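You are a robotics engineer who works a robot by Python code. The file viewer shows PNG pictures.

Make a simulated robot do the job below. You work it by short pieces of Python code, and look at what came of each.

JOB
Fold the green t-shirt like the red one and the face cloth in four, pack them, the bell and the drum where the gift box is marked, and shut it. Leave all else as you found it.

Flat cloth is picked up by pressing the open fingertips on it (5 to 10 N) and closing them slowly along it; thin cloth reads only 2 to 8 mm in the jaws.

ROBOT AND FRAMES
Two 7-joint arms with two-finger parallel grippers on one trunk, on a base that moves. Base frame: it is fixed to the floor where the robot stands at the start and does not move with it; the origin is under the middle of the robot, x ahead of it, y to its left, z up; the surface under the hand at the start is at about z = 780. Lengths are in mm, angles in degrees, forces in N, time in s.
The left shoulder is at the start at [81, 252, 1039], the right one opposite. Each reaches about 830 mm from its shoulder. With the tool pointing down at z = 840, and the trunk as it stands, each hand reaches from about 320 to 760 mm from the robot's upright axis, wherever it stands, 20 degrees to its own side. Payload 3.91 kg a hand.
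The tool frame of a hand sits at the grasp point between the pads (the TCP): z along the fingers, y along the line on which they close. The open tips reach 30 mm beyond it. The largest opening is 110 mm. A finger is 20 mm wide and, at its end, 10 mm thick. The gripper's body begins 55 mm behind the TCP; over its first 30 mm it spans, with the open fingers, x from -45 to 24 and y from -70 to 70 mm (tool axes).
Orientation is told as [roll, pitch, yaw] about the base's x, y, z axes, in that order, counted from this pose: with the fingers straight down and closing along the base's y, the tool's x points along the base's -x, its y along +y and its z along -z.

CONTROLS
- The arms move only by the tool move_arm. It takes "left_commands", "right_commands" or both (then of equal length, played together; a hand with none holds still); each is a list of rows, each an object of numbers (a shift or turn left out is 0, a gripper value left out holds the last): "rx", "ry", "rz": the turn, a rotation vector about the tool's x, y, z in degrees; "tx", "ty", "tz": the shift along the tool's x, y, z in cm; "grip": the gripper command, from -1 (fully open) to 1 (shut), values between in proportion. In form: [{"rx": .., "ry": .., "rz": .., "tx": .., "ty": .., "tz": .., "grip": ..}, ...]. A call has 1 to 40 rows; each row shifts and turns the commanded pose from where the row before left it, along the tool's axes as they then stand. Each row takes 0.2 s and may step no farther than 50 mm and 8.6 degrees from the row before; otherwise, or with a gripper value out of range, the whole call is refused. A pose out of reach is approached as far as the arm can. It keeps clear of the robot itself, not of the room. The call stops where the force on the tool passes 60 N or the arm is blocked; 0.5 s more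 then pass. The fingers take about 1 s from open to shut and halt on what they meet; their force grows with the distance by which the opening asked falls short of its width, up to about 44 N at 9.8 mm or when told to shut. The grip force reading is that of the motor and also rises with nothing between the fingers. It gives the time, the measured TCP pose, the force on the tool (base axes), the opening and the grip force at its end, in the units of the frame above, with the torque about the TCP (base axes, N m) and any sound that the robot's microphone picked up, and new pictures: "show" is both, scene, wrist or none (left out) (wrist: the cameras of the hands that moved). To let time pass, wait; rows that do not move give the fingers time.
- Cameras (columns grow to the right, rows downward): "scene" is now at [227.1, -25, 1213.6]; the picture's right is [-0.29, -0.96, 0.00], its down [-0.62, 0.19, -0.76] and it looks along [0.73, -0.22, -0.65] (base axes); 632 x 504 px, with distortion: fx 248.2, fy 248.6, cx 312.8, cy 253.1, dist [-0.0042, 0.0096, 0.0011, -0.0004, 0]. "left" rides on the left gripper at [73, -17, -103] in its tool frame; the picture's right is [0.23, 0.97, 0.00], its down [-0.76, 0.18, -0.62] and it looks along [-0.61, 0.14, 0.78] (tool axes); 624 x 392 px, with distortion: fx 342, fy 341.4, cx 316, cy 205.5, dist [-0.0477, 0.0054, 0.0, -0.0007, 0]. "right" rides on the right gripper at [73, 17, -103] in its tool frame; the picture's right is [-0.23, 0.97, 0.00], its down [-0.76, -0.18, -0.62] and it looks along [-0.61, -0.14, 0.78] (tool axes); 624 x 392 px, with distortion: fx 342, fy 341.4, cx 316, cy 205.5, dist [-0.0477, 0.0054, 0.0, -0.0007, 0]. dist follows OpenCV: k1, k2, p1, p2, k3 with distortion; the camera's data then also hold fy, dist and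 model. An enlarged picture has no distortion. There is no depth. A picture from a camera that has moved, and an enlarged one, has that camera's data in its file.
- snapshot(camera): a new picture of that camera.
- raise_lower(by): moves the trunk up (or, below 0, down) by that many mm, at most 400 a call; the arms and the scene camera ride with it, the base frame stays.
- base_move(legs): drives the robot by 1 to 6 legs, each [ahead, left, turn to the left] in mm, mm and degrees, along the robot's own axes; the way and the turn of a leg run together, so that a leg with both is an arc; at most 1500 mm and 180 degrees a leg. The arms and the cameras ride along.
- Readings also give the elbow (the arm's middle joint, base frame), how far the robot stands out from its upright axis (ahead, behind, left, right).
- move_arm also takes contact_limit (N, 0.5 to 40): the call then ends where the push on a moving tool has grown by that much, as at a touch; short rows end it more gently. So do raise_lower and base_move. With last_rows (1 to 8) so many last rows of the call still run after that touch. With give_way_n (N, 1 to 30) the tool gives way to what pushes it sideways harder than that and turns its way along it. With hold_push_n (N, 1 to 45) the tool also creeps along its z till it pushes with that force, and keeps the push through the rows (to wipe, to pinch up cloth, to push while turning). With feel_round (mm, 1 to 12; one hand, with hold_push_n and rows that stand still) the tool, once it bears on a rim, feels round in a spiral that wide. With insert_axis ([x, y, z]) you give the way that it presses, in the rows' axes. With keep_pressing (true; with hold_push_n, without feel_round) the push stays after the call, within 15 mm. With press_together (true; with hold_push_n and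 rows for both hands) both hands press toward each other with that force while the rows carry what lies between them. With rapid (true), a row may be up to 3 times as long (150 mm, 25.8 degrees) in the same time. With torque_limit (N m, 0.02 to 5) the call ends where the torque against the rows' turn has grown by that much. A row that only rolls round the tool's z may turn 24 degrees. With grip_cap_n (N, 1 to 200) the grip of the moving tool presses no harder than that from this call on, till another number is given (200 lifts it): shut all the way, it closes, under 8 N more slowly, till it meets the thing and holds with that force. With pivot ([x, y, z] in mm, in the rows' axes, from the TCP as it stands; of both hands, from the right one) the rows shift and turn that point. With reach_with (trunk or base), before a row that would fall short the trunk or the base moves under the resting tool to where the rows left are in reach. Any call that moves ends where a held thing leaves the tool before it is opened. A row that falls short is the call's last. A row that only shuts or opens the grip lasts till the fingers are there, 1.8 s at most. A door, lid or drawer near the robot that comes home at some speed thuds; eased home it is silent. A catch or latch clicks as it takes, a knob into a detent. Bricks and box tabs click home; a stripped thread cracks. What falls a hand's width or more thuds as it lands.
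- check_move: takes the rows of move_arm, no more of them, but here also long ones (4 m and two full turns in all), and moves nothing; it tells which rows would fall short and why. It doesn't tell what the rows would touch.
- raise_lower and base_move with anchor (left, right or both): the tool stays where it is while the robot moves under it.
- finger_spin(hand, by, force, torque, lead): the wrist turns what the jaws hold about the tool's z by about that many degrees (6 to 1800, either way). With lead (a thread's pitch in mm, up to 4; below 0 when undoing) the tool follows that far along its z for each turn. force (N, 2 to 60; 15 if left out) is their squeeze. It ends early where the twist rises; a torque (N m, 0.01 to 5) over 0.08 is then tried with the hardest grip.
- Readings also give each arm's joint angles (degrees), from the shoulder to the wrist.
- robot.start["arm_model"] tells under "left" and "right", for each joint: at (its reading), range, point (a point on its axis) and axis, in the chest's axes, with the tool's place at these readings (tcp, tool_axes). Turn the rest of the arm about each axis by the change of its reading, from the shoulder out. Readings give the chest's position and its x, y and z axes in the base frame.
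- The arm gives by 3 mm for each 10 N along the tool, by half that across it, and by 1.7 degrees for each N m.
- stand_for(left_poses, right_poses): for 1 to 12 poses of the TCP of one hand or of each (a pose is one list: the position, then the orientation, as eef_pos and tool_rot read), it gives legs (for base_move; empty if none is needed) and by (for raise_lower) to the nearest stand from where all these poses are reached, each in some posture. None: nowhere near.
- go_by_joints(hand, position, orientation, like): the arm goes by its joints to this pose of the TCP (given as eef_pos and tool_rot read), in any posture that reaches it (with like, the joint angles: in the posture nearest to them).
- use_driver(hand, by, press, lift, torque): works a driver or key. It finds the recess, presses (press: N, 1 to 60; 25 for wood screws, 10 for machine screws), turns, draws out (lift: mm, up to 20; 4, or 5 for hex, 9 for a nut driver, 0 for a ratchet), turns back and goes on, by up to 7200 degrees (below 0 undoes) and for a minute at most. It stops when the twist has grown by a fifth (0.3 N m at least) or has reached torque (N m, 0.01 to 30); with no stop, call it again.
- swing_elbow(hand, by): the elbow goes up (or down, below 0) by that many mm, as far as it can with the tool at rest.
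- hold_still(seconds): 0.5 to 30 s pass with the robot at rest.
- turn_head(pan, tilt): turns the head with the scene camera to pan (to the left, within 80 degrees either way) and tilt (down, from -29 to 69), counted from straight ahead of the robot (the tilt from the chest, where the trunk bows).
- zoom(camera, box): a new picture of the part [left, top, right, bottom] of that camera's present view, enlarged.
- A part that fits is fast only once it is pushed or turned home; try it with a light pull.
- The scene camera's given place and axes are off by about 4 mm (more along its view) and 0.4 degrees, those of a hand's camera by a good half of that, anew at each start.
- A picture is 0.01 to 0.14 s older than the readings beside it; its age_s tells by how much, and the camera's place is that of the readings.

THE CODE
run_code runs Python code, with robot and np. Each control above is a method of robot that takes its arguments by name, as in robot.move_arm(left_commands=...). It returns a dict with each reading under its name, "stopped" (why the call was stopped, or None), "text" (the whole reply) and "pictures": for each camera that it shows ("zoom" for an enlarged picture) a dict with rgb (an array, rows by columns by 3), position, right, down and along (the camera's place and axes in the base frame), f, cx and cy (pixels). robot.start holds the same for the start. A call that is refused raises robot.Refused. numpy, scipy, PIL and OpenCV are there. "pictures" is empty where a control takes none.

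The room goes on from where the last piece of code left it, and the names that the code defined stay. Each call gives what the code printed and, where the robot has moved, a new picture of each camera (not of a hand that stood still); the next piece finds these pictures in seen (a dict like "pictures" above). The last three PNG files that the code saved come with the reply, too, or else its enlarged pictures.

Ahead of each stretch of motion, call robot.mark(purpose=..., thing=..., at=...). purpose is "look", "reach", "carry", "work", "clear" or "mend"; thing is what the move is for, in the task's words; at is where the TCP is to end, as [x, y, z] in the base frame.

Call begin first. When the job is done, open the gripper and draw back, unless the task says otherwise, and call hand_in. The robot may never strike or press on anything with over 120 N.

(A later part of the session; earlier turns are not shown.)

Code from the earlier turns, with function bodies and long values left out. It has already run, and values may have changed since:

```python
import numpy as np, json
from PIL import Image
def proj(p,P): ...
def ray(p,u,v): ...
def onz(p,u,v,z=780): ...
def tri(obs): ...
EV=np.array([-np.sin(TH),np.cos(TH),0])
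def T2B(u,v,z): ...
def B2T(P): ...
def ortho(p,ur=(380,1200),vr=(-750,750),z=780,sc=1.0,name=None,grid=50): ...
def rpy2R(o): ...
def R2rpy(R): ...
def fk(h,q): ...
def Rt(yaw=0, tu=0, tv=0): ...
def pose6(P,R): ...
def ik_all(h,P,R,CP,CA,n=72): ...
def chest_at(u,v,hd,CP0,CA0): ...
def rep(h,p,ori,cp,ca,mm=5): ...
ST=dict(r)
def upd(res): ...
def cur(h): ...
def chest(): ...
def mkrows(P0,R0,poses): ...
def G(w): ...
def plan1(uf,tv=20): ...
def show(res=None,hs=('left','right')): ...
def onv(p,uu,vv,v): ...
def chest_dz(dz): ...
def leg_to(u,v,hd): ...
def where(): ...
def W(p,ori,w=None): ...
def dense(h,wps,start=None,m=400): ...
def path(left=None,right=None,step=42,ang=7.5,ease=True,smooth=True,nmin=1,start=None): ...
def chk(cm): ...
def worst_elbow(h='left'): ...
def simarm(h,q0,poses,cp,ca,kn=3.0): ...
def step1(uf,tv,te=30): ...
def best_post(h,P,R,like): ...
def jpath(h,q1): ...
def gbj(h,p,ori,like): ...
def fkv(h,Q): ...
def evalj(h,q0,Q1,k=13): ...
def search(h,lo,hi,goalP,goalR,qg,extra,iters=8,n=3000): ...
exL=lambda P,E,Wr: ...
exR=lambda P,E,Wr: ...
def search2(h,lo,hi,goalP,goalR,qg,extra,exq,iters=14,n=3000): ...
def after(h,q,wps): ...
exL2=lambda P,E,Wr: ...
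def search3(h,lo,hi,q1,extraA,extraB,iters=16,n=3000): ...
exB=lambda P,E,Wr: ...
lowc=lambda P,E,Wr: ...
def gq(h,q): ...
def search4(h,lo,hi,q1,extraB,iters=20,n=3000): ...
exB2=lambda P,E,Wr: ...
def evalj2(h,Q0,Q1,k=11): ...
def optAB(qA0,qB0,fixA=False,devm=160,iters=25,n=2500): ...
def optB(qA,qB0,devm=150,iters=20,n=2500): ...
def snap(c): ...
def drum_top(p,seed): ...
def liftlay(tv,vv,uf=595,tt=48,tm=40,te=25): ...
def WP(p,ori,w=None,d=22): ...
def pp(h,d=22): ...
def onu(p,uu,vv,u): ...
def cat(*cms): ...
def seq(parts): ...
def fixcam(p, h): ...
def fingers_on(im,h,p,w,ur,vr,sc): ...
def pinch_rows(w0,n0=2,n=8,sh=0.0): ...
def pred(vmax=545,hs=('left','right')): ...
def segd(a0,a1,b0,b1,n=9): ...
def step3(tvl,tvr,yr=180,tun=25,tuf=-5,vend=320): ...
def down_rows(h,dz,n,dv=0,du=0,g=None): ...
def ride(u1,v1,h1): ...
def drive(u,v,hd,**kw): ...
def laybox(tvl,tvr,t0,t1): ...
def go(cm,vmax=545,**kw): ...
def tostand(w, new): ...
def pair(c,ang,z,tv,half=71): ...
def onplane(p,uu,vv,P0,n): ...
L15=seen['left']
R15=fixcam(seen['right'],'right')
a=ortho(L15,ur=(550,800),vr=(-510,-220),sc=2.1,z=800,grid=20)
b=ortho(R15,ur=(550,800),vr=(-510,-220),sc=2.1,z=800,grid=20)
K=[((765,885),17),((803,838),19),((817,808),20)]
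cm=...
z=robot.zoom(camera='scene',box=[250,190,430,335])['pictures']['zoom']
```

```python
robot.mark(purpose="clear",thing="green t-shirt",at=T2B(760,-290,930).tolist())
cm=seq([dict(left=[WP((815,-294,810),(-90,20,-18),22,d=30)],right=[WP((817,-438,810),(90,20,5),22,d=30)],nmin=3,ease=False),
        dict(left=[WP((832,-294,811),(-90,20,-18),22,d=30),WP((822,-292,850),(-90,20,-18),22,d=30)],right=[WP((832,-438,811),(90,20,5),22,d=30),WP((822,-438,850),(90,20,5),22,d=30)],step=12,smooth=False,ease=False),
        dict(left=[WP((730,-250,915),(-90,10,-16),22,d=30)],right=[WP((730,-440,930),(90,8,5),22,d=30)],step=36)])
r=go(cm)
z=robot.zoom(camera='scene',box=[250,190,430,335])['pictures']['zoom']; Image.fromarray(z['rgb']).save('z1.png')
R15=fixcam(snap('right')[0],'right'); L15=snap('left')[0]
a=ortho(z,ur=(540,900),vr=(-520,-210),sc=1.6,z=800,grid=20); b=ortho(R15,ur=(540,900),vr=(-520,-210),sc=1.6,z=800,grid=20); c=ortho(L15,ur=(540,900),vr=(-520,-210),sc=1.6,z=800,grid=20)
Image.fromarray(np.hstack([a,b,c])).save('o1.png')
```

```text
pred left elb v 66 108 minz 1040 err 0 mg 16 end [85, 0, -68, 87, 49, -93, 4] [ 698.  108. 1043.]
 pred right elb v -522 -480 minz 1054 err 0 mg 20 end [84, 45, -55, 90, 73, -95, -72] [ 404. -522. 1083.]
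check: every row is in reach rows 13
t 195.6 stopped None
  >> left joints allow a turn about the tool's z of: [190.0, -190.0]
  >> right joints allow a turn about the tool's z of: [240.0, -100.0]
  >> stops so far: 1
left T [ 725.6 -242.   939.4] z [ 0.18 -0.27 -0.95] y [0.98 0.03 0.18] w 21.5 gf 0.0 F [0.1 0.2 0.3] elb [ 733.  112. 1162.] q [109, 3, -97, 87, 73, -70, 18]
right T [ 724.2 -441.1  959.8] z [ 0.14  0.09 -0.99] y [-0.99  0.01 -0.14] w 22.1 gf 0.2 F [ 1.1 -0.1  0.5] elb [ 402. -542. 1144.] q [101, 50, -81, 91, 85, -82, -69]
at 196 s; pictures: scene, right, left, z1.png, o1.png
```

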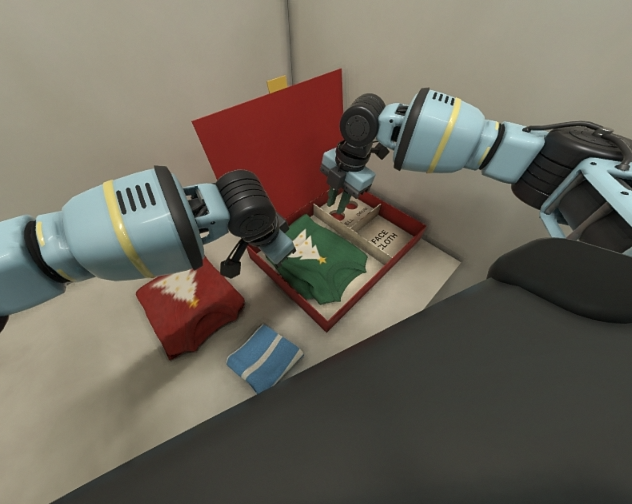

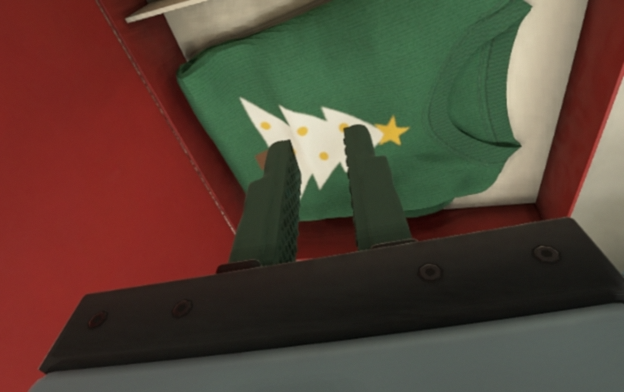

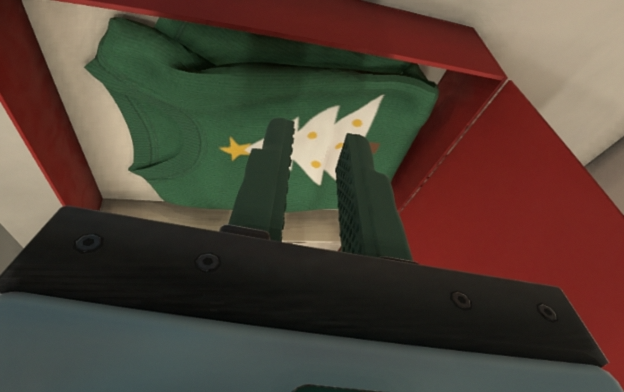

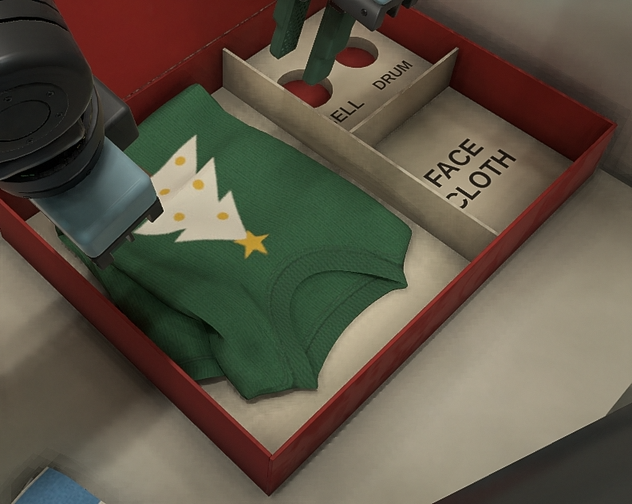

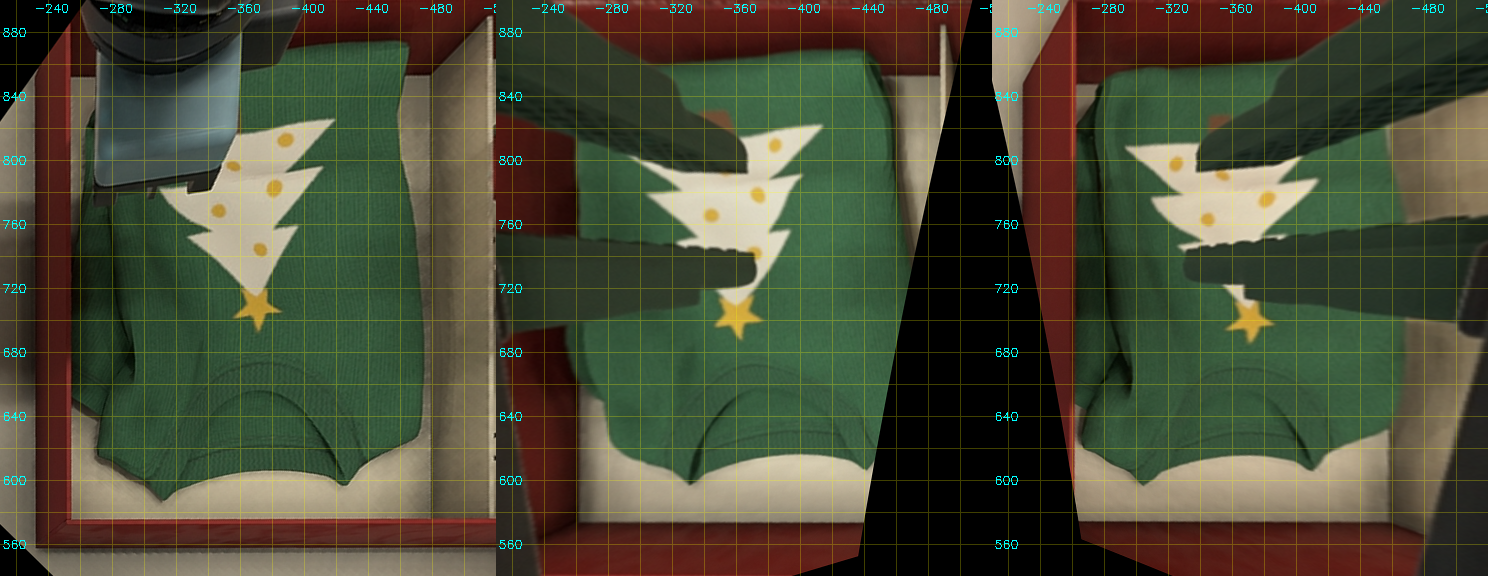

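```python
robot.mark(purpose="mend",thing="green t-shirt: tuck in the hem corner",at=T2B(680,-258,825).tolist())
cm=path(left=[WP((700,-60,935),(-70,12,-12),60,d=30),WP((690,150,930),(-45,15,-8),60,d=30)],right=[WP((705,-350,905),(90,5,6),30,d=30),WP((685,-262,860),(90,0,6),30,d=30)])
r=go(cm)
R15=fixcam(snap('right')[0],'right'); z=fixcam(robot.zoom(camera='right',box=[60,0,560,250])['pictures']['zoom'],'right'); Image.fromarray(z['rgb']).save('z1.png')
z=robot.zoom(camera='scene',box=[250,190,430,335])['pictures']['zoom']
a=ortho(z,ur=(540,900),vr=(-400,-210),sc=2,z=792,grid=20); b=ortho(R15,ur=(540,900),vr=(-400,-210),sc=2,z=792,grid=20)
Image.fromarray(np.hstack([a,b])).save('o1.png')
```

```text
pred left elb v 128 457 minz 1097 err 34 mg 0 end [142, 64, -135, 142, 72, -64, 54] [ 666.  457. 1248.]
 pred right elb v -539 -480 minz 1047 err 0 mg 21 end [82, 34, -70, 104, 71, -94, -45] [ 448. -480. 1047.]
check: left hand would fall short: row 10, 11, 12 (row 10: joint 4 at its end (1 is at the shoulder); short by 38.0 mm and 4.0 degrees; the last pose is in reach with the trunk moved by 50.0 mm; with reach_with the robot looks for a place from which the rows are in reach) rows 12
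Traceback (most recent call last):
  File "code102", line 3, in <module>
    r=go(cm)
  File "code92", line 3, in go
    if not chk(cm): raise RuntimeError('not in reach')
                    ^^^^^^^^^^^^^^^^^^^^^^^^^^^^^^^^^^
RuntimeError: not in reach
at 196 s; pictures: scene
```

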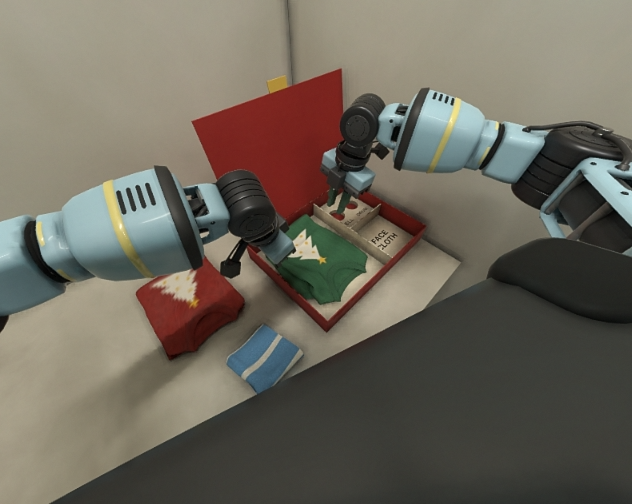

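```python
cm=path(left=[WP((745,-100,935),(-75,10,-12),60,d=30),WP((770,50,930),(-60,10,-8),60,d=30)],right=[WP((705,-350,905),(90,5,6),30,d=30),WP((685,-262,860),(90,0,6),30,d=30)])
r=go(cm)
R15=fixcam(snap('right')[0],'right'); z=fixcam(robot.zoom(camera='right',box=[60,0,560,250])['pictures']['zoom'],'right'); Image.fromarray(z['rgb']).save('z1.png')
z=robot.zoom(camera='scene',box=[250,190,430,335])['pictures']['zoom']
a=ortho(z,ur=(540,900),vr=(-400,-210),sc=2,z=792,grid=20); b=ortho(R15,ur=(540,900),vr=(-400,-210),sc=2,z=792,grid=20)
Image.fromarray(np.hstack([a,b])).save('o1.png')
```

```text
pred left elb v 130 385 minz 1102 err 0 mg 18 end [90, 50, -72, 126, 69, -91, 31] [ 712.  385. 1102.]
 pred right elb v -539 -482 minz 1053 err 0 mg 22 end [83, 35, -71, 104, 72, -93, -45] [ 449. -482. 1053.]
check: every row is in reach rows 9
t 197.9 stopped None
  >> left joints allow a turn about the tool's z of: [210.0, -140.0]
  >> right joints allow a turn about the tool's z of: [230.0, -130.0]
  >> stops so far: 1
left T [760.9  53.5 961.6] z [ 0.17 -0.14 -0.97] y [0.86 0.5  0.08] w 59.7 gf 0.0 F [-0.1 -0.4  0.5] elb [ 725.  388. 1182.] q [113, 51, -98, 126, 75, -77, 36]
right T [ 683.9 -265.2  892. ] z [ 0.01  0.11 -0.99] y [-1.    0.   -0.01] w 29.9 gf 0.1 F [ 0.3 -0.4 -0.6] elb [ 459. -498. 1104.] q [95, 37, -86, 105, 79, -82, -42]
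at 198 s; pictures: scene, right, left, z1.png, o1.png
```

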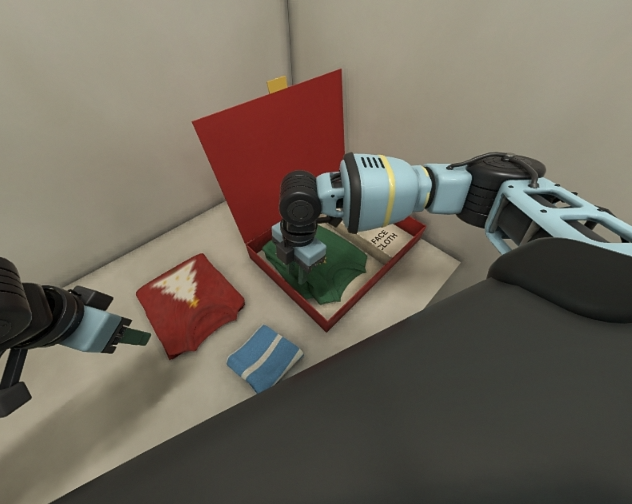

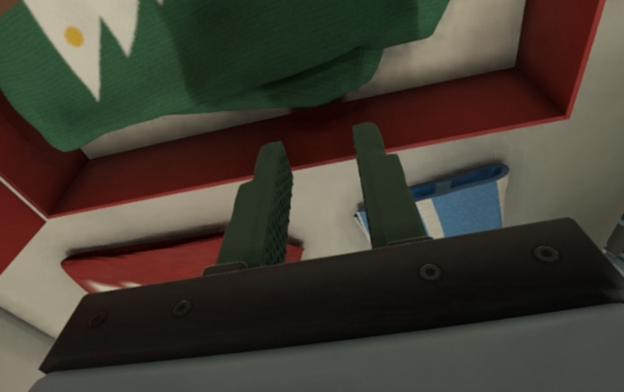

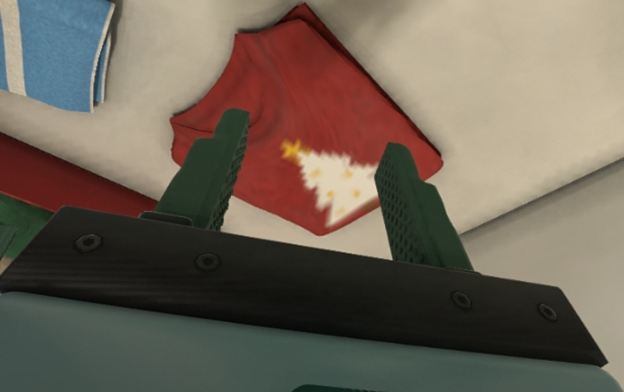

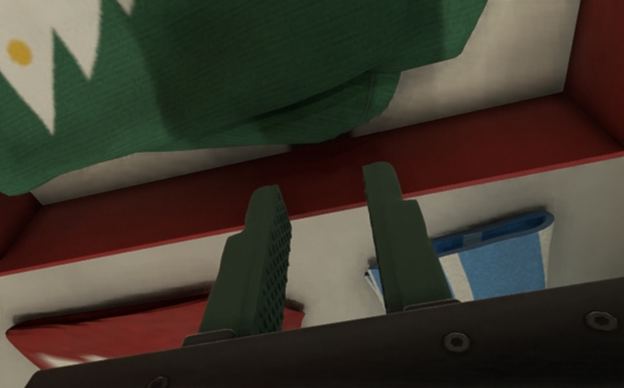

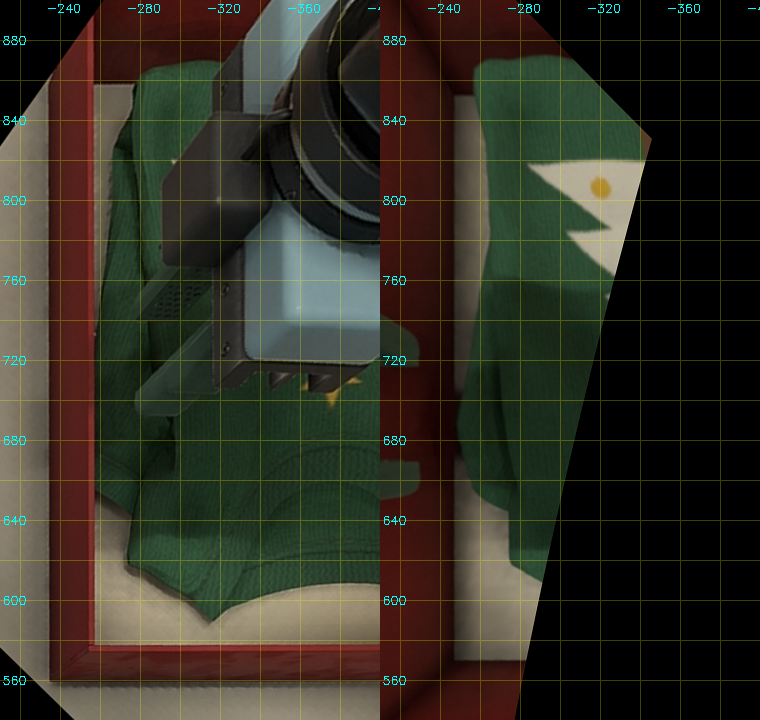

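```python
cm=path(right=[WP((682,-255,830),(90,0,5),26,d=30),WP((682,-255,800),(90,0,5),26,d=30)],step=16,ease=False)
r=go(cm); print(pp('right',30))
cm=path(right=[WP((682,-255,785),(90,0,5),26,d=30)],step=2.5,ease=False)
r=go(cm,contact_limit=2.5); print(pp('right',30))
```

```text
pred right elb v -491 -478 minz 1050 err 0 mg 32 end [84, 34, -82, 101, 69, -83, -44] [ 452. -478. 1050.]
check: every row is in reach rows 4
t 199.1 stopped None
  >> right joints allow a turn about the tool's z of: [240.0, -130.0]
  >> stops so far: 1
left T [761.   53.4 961.7] z [ 0.17 -0.14 -0.97] y [0.86 0.5  0.08] w 59.7 gf 0.1 F [-0.4 -0.5  0.1] elb [ 723.  387. 1184.] q [112, 51, -98, 126, 75, -77, 36]
right T [ 682.  -260.5  827.6] z [-0.    0.09 -1.  ] y [-1. -0.  0.] w 26.1 gf 0.0 F [-0.   0.1  0.3] elb [ 461. -484. 1078.] q [90, 34, -91, 100, 74, -77, -42]
[ 681.90747913 -257.96458496  797.70982322]
 pred right elb v -482 -472 minz 1035 err 0 mg 32 end [80, 33, -80, 99, 67, -83, -45] [ 447. -472. 1035.]
check: every row is in reach rows 6
t 200.9 stopped stopped in row 6 (right hand): the force on the tool changed by as much as was asked; the commanded pose now lies on the row's line, as far along as the tool got
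  >> right joints allow a turn about the tool's z of: [240.0, -130.0]
  >> stops so far: 1
  >> stopped in row 6 (right hand): the force on the tool changed by as much as was asked; the commanded pose now lies on the row's line, as far along as the tool got
left T [760.8  53.3 961.6] z [ 0.17 -0.14 -0.97] y [0.86 0.5  0.08] w 59.7 gf 0.1 F [-0.4  0.1  0.1] elb [ 723.  387. 1184.] q [112, 51, -98, 126, 75, -77, 36]
right T [ 682.2 -255.9  819.6] z [-0.    0.09 -1.  ] y [-1. -0.  0.] w 26.1 gf 0.1 F [ 0.6 -1.   1.4] elb [ 464. -477. 1071.] q [90, 33, -91, 99, 73, -76, -42]
[ 682.11292098 -253.35179907  789.70982322]
at 201 s; pictures: scene, right
```

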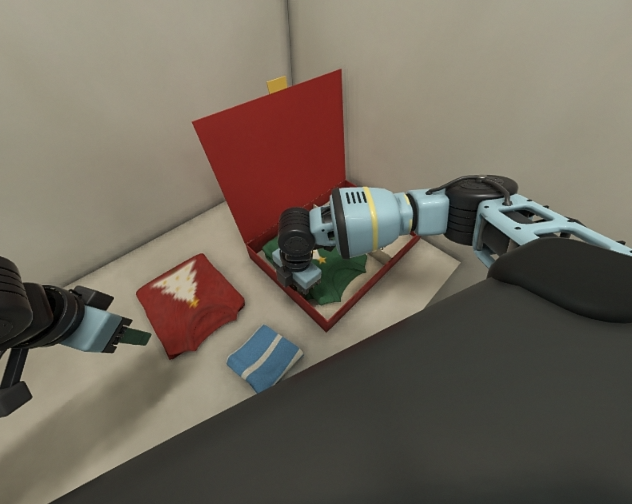

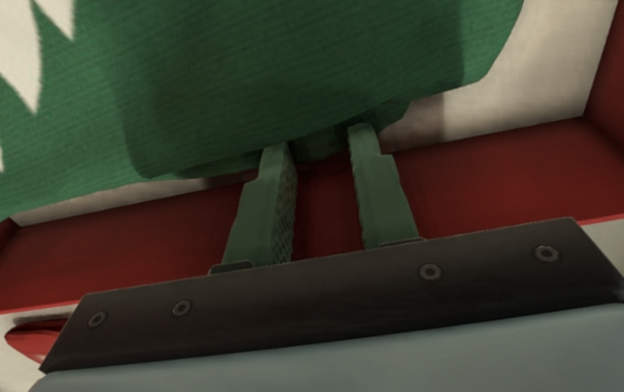

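```python
r=robot.move_arm(right_commands=down_rows('right',0,7,dv=-22),hold_push_n=2); show(r,('right',)); print(pp('right',30))
robot.mark(purpose="clear",thing="green t-shirt",at=T2B(660,-250,905).tolist())
p=pp('right',30)
cm=path(right=[WP((682,p[1]+2,815),(90,0,5),26,d=30),WP((672,-255,875),(90,0,5),40,d=30)],step=25,ease=False)
r=go(cm)
R15=fixcam(snap('right')[0],'right')
z=robot.zoom(camera='scene',box=[250,190,430,335])['pictures']['zoom']; Image.fromarray(z['rgb']).save('z1.png')
a=ortho(z,ur=(540,900),vr=(-500,-210),sc=2,z=795,grid=20); b=ortho(R15,ur=(540,900),vr=(-400,-210),sc=2,z=795,grid=20)
Image.fromarray(np.hstack([a,b])).save('o1.png')
```

```text
t 202.6 stopped None
  >> right joints allow a turn about the tool's z of: [250.0, -130.0]
  >> stops so far: 1
right T [ 682.8 -277.8  818.7] z [-0.    0.09 -1.  ] y [-1. -0.  0.] w 26.0 gf 0.1 F [-0.6  1.3  3.1] elb [ 450. -490. 1074.] q [89, 36, -91, 98, 74, -76, -45]
[ 682.79011619 -275.24483601  788.80968664]
 pred right elb v -493 -491 minz 1076 err 0 mg 25 end [90, 36, -78, 108, 76, -90, -40] [ 453. -492. 1083.]
check: every row is in reach rows 4
t 203.8 stopped None
  >> right joints allow a turn about the tool's z of: [210.0, -130.0]
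  >> stops so far: 1
left T [760.8  53.4 961.7] z [ 0.17 -0.14 -0.97] y [0.86 0.5  0.08] w 59.7 gf 0.0 F [ 0.8 -0.5 -0.3] elb [ 723.  387. 1184.] q [112, 51, -98, 126, 75, -77, 36]
right T [ 673.2 -256.9  904.8] z [-0.    0.08 -1.  ] y [-1. -0.  0.] w 40.0 gf 0.1 F [ 0.3 -0.   0.6] elb [ 461. -496. 1106.] q [96, 37, -86, 108, 79, -85, -39]
at 204 s; pictures: scene, right, z1.png, o1.png
```

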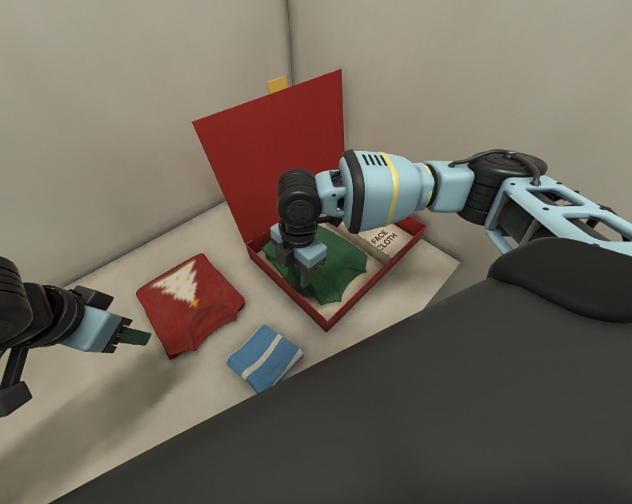

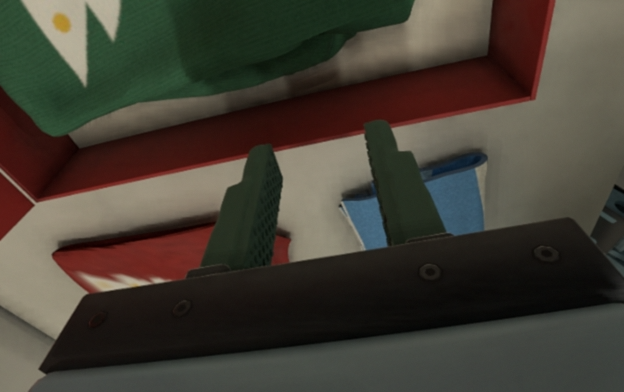

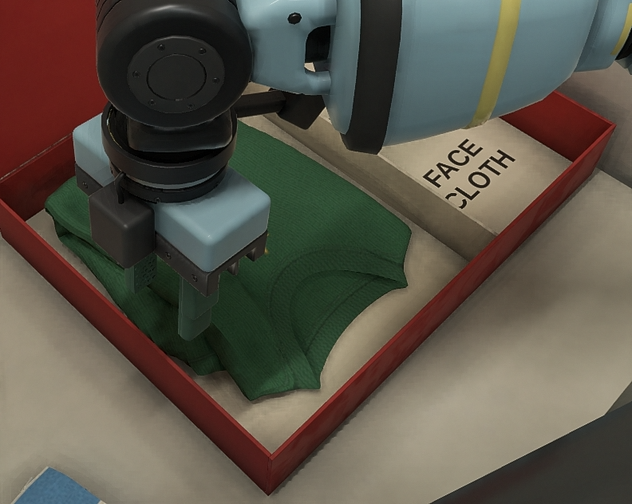

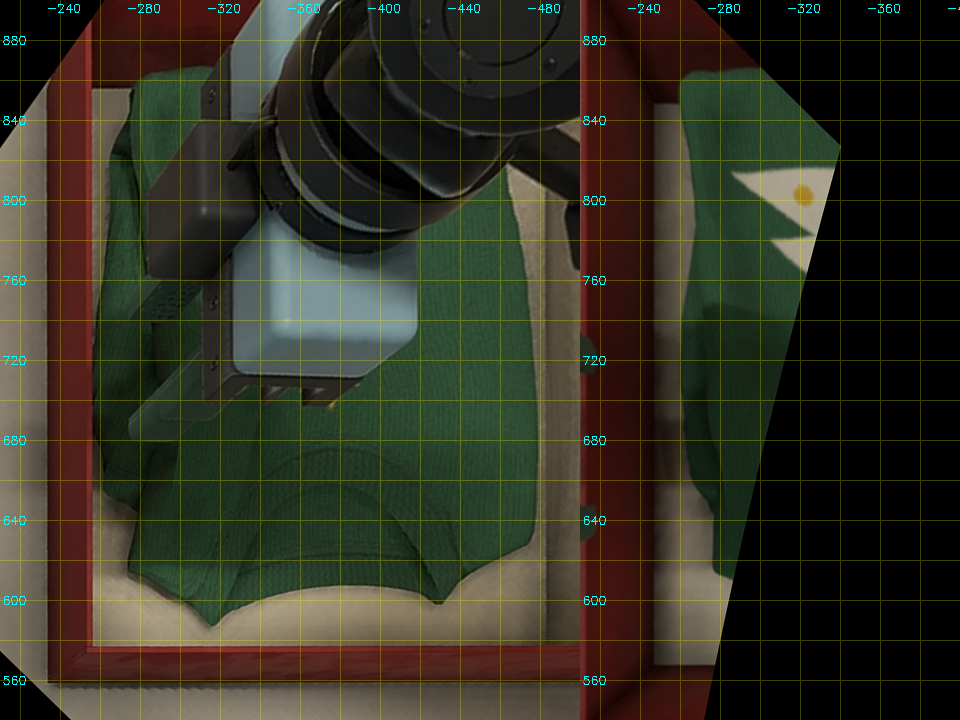

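```python
robot.mark(purpose="reach",thing="face cloth",at=T2B(561,-86,820).tolist())
cm=path(right=[WP((620,-170,870),(90,8,-5),32,d=30),WP((569,-93,822),(90,13,-13),32,d=30)])
r=go(cm); print(pp('right',30))
R16=fixcam(snap('right')[0],'right'); ortho(R16,ur=(520,730),vr=(-200,0),sc=2.5,z=792,grid=20,name='o1.png');
z=robot.zoom(camera='scene',box=[250,190,430,335])['pictures']['zoom']; Image.fromarray(z['rgb']).save('z1.png')
```

```text
pred right elb v -490 -352 minz 1038 err 0 mg 9 end [87, 7, -102, 123, 50, -106, 6] [ 537. -352. 1038.]
check: every row is in reach rows 7
t 205.7 stopped None
  >> right joints allow a turn about the tool's z of: [170.0, -200.0]
  >> stops so far: 1
left T [761.   53.1 961.6] z [ 0.17 -0.14 -0.97] y [0.86 0.5  0.08] w 59.7 gf 0.0 F [-0.3  0.  -1. ] elb [ 722.  386. 1184.] q [112, 51, -98, 126, 75, -77, 36]
right T [560.7 -86.  850.2] z [ 0.22 -0.22 -0.95] y [-0.97 -0.02 -0.23] w 31.9 gf 0.1 F [ 0.1  0.1 -0.4] elb [ 555. -349. 1069.] q [93, 6, -107, 123, 54, -101, 12]
[567.38962363 -92.66855094 821.73070582]
at 206 s; pictures: scene, right, o1.png, z1.png
```

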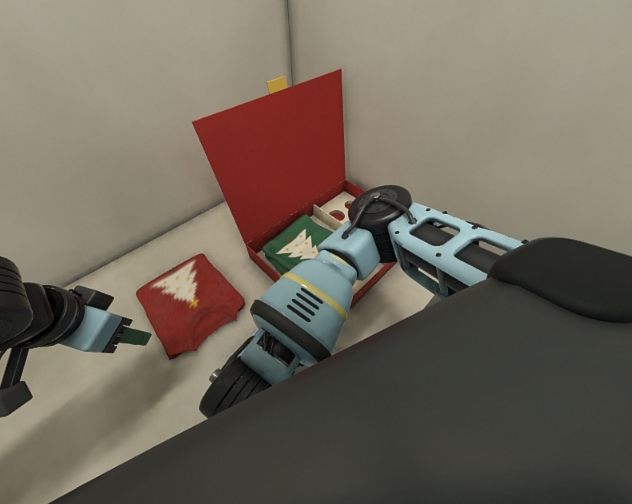

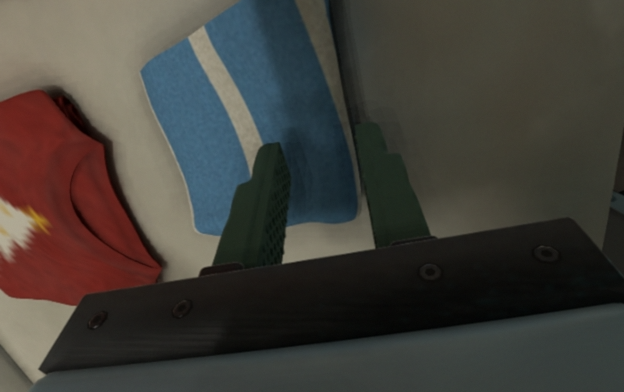

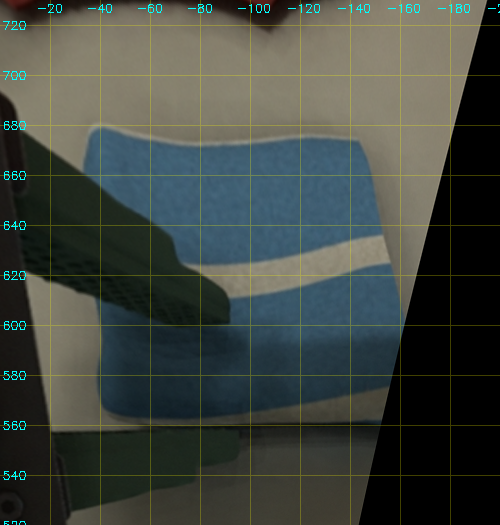

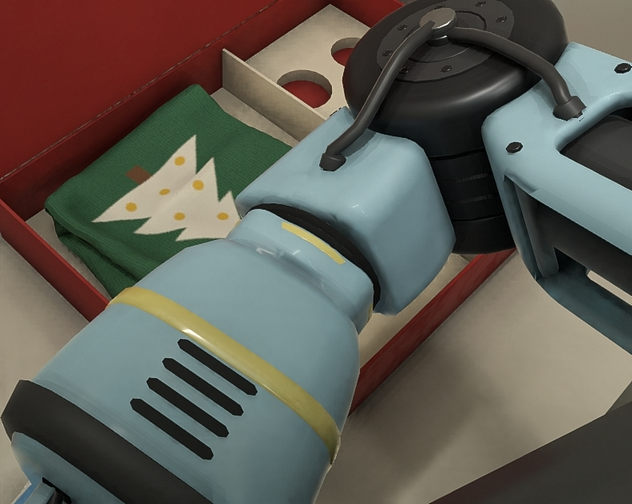

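```python
cm=path(right=[WP((571,-98,798),(90,13,-13),33,d=30)],step=10,ease=False)
r=go(cm); print(pp('right',30))
robot.mark(purpose="work",thing="face cloth: pinch the fold edge",at=T2B(556,-91,817).tolist())
r=robot.move_arm(right_commands=pinch_rows(33,4,7,sh=9),hold_push_n=7); show(r,('right',)); print(pp('right',30))
z=robot.zoom(camera='right',box=[170,0,450,200])['pictures']['zoom']; Image.fromarray(z['rgb']).save('z1.png')
```

```text
pred right elb v -355 -351 minz 1042 err 0 mg 14 end [88, 8, -106, 120, 49, -101, 7] [ 538. -355. 1042.]
check: every row is in reach rows 3
t 206.7 stopped None
  >> right joints allow a turn about the tool's z of: [180.0, -200.0]
  >> stops so far: 1
left T [761.   53.3 961.7] z [ 0.17 -0.14 -0.97] y [0.86 0.5  0.08] w 59.7 gf 0.0 F [0.2 0.7 0. ] elb [ 722.  386. 1184.] q [112, 51, -98, 126, 75, -77, 36]
right T [564.7 -90.6 825.2] z [ 0.22 -0.22 -0.95] y [-0.98 -0.03 -0.22] w 32.8 gf 0.0 F [-0.1  0.2 -0.4] elb [ 550. -351. 1059.] q [92, 7, -109, 120, 51, -98, 9]
[571.33762632 -97.31307132 796.71808931]
t 209.4 stopped None
  >> left_mean force: [-0.22, 0.26, -0.15]
  >> right_mean force: [2.2, -0.99, 9.31]
  >> right joints allow a turn about the tool's z of: [180.0, -190.0]
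  >> stops so far: 1
right T [560.2 -93.2 817. ] z [ 0.24 -0.22 -0.95] y [-0.97 -0.03 -0.23] w 9.5 gf 43.2 F [1.4 0.4 8.8] elb [ 543. -353. 1052.] q [90, 7, -110, 121, 49, -97, 10]
[567.27591102 -99.74247061 788.5909762 ]
at 209 s; pictures: scene, right, z1.png
```

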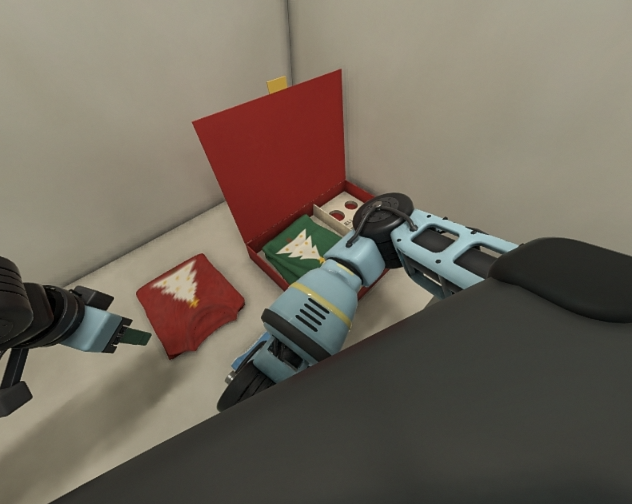

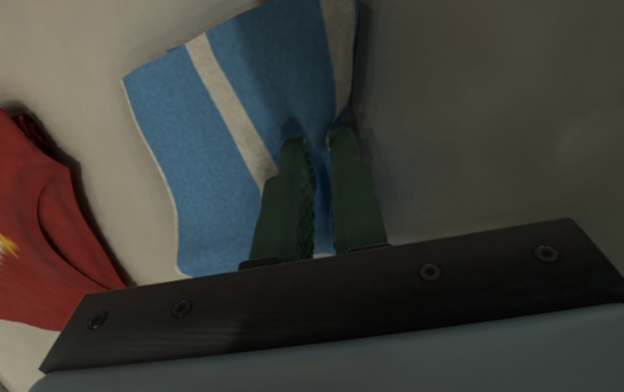

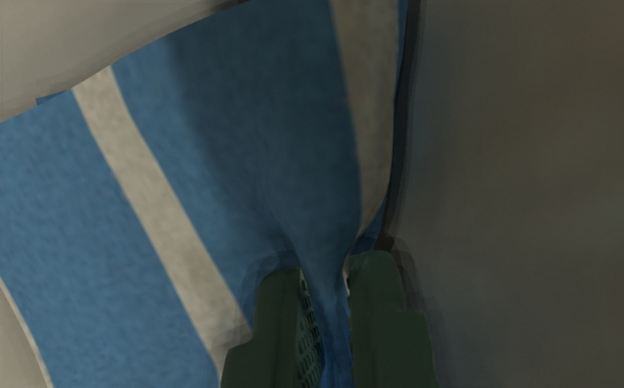

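```python
robot.mark(purpose="carry",thing="face cloth",at=T2B(600,-563,835).tolist())
cm=path(right=[WP((595,-100,855),(90,13,-13),0,d=30),WP((640,-135,950),(90,15,-13),0,d=30),WP((665,-260,990),(90,15,-13),0,d=30),WP((680,-480,985),(90,15,-13),0,d=30),WP((685,-568,965),(90,15,-13),0,d=30)],step=34)
print([round(min(x[1]@EV for x in ik_all('right',P,R,*chest(),36))) for P,R in path.pos['right']])
r=go(cm); print(pp('right',30),ST['stands out'])
z=robot.zoom(camera='scene',box=[320,160,450,290])['pictures']['zoom']; Image.fromarray(z['rgb']).save('z1.png')
```

```text
[-359, -358, -360, -365, -376, -391, -412, -439, -466, -489, -508, -524, -537, -548, -555, -560, -564, -566, -568, -568]
 pred right elb v -562 -356 minz 1052 err 0 mg 11 end [87, 62, -60, 99, 64, -88, -78] [ 327. -562. 1124.]
check: every row is in reach rows 20
t 213.9 stopped None
  >> right joints allow a turn about the tool's z of: [250.0, -100.0]
  >> stops so far: 1
left T [760.9  53.3 961.8] z [ 0.17 -0.14 -0.97] y [0.86 0.5  0.08] w 59.7 gf 0.1 F [-0.8 -0.1  0.6] elb [ 724.  387. 1183.] q [112, 51, -98, 126, 75, -76, 36]
right T [ 675.1 -562.3  991.4] z [ 0.25 -0.23 -0.94] y [-0.97 -0.03 -0.25] w 9.4 gf 42.4 F [1.1 0.2 0.5] elb [ 323. -570. 1186.] q [112, 64, -94, 98, 73, -77, -73]
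[ 682.45562846 -569.1630592   963.12423574] [592.0, 280.0, 559.0, 607.0]
at 214 s; pictures: scene, right, z1.png
```

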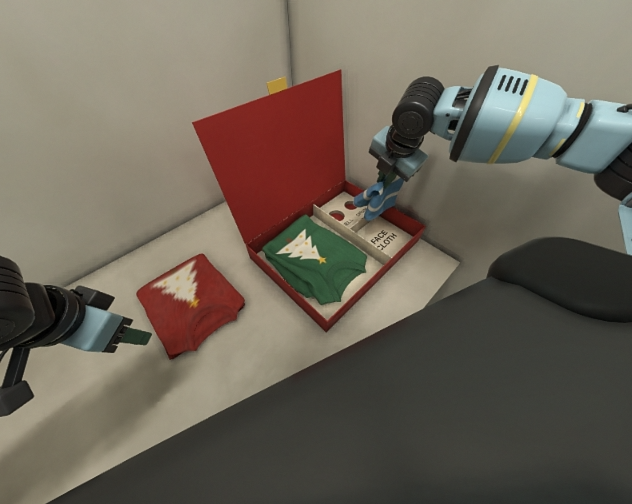

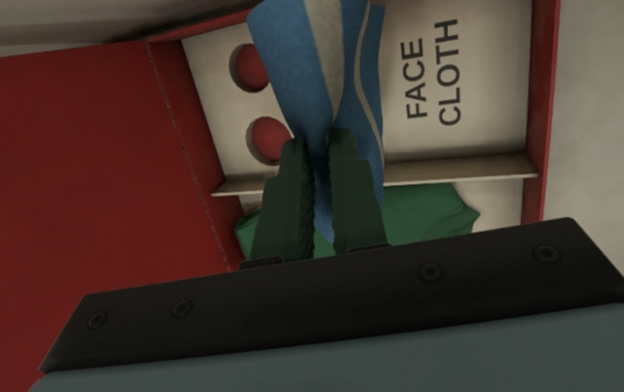

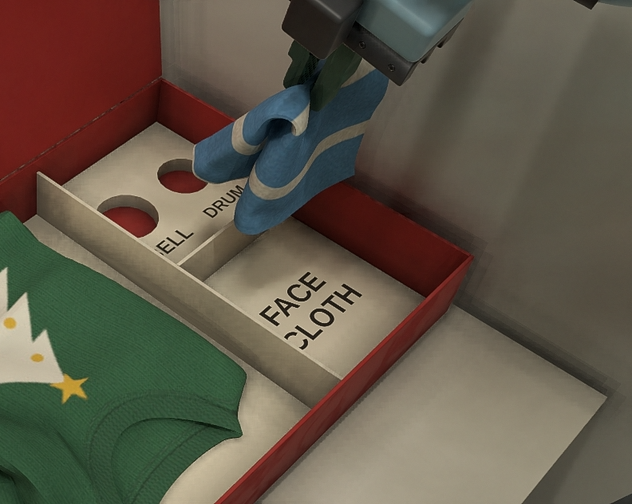

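```python
R17=fixcam(seen['right'],'right')
for nm,a,b in (('near left',(243,230),(383,205)),('near right',(354,175),(384,6))):
    X,e=tri([(z,*a),(R17,*b)]); print(nm,B2T(X).round(),e)
for nm,a in (('far left',(197,170)),('top right',(388,78)),('top left',(275,125))):
    print(nm,[onu(z,*a,u).round().tolist() for u in (680,700,720)])
ortho(R17,ur=(540,900),vr=(-700,-440),sc=2,z=785,grid=20,name='o1.png');
```

```text
near left [ 674. -504.  888.] [array([1.2, 0.7]), array([-1.3,  0.5])]
near right [ 662. -627.  871.] [array([1.3, 0.4]), array([-1.6,  1. ])]
far left [[680.0, -443.0, 976.0], [700.0, -473.0, 945.0], [720.0, -503.0, 915.0]]
top right [[680.0, -670.0, 926.0], [700.0, -719.0, 892.0], [720.0, -768.0, 857.0]]
top left [[680.0, -522.0, 965.0], [700.0, -558.0, 934.0], [720.0, -595.0, 902.0]]
at 214 s; pictures: o1.png
```

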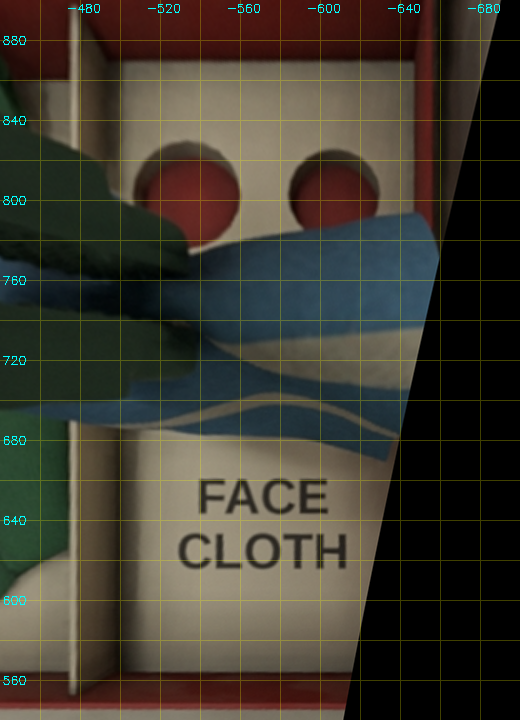

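```python
import inspect
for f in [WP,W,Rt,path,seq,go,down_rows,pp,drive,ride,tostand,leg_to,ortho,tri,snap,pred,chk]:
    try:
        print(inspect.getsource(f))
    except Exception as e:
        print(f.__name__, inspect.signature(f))
print(pp('right'), pp('left'))
where()
from PIL import Image
s=snap('scene'); r=snap('right')
Image.fromarray(s['rgb']).resize((1264,1008),Image.LANCZOS).save('s.png')
Image.fromarray(r['rgb']).resize((1248,784),Image.LANCZOS).save('r.png')
```

```text
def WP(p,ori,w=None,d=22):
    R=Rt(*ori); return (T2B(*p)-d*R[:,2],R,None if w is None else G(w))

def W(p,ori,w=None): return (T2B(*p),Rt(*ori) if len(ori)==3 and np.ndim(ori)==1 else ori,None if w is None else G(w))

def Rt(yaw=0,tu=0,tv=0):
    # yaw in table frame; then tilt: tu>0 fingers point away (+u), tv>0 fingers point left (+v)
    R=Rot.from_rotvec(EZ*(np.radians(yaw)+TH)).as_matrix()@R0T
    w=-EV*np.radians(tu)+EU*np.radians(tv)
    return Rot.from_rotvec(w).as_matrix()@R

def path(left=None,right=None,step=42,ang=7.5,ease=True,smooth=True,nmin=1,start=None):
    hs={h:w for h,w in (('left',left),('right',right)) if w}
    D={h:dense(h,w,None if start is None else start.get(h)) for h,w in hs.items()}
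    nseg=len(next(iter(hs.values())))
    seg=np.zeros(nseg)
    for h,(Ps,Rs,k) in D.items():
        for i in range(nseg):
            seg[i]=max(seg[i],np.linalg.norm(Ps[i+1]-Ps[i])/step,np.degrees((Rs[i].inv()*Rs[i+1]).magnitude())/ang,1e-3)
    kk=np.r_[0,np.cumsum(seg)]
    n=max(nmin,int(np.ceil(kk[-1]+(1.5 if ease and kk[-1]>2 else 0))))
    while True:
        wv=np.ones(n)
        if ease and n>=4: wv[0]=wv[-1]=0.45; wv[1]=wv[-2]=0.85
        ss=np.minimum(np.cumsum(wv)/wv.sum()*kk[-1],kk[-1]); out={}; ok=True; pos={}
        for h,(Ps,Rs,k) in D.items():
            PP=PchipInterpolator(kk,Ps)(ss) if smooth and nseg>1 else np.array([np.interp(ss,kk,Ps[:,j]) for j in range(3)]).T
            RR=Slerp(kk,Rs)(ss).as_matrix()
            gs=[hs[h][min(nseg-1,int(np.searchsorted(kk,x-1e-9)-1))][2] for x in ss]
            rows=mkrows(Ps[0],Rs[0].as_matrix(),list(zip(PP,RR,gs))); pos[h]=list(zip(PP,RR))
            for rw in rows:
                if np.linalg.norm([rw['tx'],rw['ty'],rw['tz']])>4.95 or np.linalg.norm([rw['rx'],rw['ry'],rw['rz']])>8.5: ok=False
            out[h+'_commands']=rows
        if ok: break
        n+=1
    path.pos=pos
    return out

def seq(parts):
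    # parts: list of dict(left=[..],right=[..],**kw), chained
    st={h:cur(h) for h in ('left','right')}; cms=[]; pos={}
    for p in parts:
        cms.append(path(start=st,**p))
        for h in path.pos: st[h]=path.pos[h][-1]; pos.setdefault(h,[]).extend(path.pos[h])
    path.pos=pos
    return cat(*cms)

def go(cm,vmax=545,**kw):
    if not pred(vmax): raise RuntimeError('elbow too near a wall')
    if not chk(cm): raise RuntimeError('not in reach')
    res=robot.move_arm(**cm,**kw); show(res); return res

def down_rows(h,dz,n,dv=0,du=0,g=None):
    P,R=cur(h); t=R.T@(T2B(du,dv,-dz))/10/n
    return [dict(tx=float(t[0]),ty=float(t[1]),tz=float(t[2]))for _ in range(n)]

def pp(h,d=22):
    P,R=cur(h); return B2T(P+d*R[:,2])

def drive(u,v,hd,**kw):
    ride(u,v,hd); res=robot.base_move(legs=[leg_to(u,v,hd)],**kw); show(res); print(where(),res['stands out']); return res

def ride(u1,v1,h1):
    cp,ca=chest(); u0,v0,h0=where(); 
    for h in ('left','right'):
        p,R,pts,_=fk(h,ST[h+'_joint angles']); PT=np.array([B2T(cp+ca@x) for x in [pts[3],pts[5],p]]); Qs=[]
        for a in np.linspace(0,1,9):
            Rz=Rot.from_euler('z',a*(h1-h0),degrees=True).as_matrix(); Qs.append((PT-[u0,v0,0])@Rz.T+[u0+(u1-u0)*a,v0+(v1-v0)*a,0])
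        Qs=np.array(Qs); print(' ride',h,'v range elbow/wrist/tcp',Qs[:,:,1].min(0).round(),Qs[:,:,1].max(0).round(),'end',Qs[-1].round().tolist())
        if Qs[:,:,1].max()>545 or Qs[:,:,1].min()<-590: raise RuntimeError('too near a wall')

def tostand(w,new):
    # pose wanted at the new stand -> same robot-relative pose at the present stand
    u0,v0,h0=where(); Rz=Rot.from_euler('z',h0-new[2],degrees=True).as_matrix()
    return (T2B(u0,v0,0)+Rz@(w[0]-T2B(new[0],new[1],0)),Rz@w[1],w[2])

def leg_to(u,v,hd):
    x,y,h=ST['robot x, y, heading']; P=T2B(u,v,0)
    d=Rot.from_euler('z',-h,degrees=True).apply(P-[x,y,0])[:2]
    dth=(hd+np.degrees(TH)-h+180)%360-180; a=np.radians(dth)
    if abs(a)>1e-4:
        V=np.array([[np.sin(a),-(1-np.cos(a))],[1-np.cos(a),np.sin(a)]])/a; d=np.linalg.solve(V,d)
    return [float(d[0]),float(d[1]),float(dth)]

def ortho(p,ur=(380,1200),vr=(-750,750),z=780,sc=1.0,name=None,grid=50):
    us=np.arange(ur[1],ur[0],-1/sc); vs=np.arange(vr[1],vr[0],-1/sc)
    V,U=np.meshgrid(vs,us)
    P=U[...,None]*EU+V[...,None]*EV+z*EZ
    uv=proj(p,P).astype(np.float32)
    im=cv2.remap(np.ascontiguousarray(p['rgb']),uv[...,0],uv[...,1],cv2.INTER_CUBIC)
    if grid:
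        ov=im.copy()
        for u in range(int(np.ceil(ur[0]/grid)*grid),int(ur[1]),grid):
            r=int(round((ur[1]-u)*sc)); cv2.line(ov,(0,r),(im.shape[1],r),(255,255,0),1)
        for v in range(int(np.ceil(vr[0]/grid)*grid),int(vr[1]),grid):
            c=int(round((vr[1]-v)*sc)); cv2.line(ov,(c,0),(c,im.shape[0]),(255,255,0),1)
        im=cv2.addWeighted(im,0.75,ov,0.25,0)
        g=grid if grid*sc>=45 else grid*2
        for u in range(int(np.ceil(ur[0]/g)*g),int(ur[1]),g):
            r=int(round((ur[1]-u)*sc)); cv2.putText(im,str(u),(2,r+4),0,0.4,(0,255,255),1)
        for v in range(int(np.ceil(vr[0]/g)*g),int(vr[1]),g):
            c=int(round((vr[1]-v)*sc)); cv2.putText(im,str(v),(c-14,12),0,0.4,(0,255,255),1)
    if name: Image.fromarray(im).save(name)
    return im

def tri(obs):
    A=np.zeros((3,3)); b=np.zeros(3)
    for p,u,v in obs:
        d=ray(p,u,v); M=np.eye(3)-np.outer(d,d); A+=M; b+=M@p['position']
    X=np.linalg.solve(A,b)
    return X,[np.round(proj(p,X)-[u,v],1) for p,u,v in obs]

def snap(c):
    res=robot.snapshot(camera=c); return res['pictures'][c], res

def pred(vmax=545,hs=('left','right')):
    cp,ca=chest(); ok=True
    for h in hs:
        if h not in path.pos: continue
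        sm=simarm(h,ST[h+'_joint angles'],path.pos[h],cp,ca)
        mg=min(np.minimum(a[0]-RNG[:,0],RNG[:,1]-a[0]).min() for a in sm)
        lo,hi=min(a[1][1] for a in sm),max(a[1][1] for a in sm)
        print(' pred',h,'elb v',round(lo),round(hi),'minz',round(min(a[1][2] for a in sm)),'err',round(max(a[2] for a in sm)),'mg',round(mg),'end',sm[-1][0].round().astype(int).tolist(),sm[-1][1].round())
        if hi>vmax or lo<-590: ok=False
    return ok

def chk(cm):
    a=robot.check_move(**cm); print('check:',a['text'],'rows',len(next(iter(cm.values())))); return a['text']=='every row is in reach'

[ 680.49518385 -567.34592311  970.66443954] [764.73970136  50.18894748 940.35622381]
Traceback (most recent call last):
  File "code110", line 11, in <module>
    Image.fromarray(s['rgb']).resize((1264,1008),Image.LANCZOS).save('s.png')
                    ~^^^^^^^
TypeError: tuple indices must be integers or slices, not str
at 214 s; pictures: none, as the robot has not moved
```

```python
s=s[0]; r=r[0]
Image.fromarray(s['rgb']).resize((1264,1008),Image.LANCZOS).save('s.png')
Image.fromarray(r['rgb']).resize((1248,784),Image.LANCZOS).save('r.png')
print(pp('right',30), where())
```

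```text
[ 682.45562846 -569.1630592   963.12423574] [297.2, 13.2, np.float64(-19.5)]
at 214 s; pictures: s.png, r.png
```

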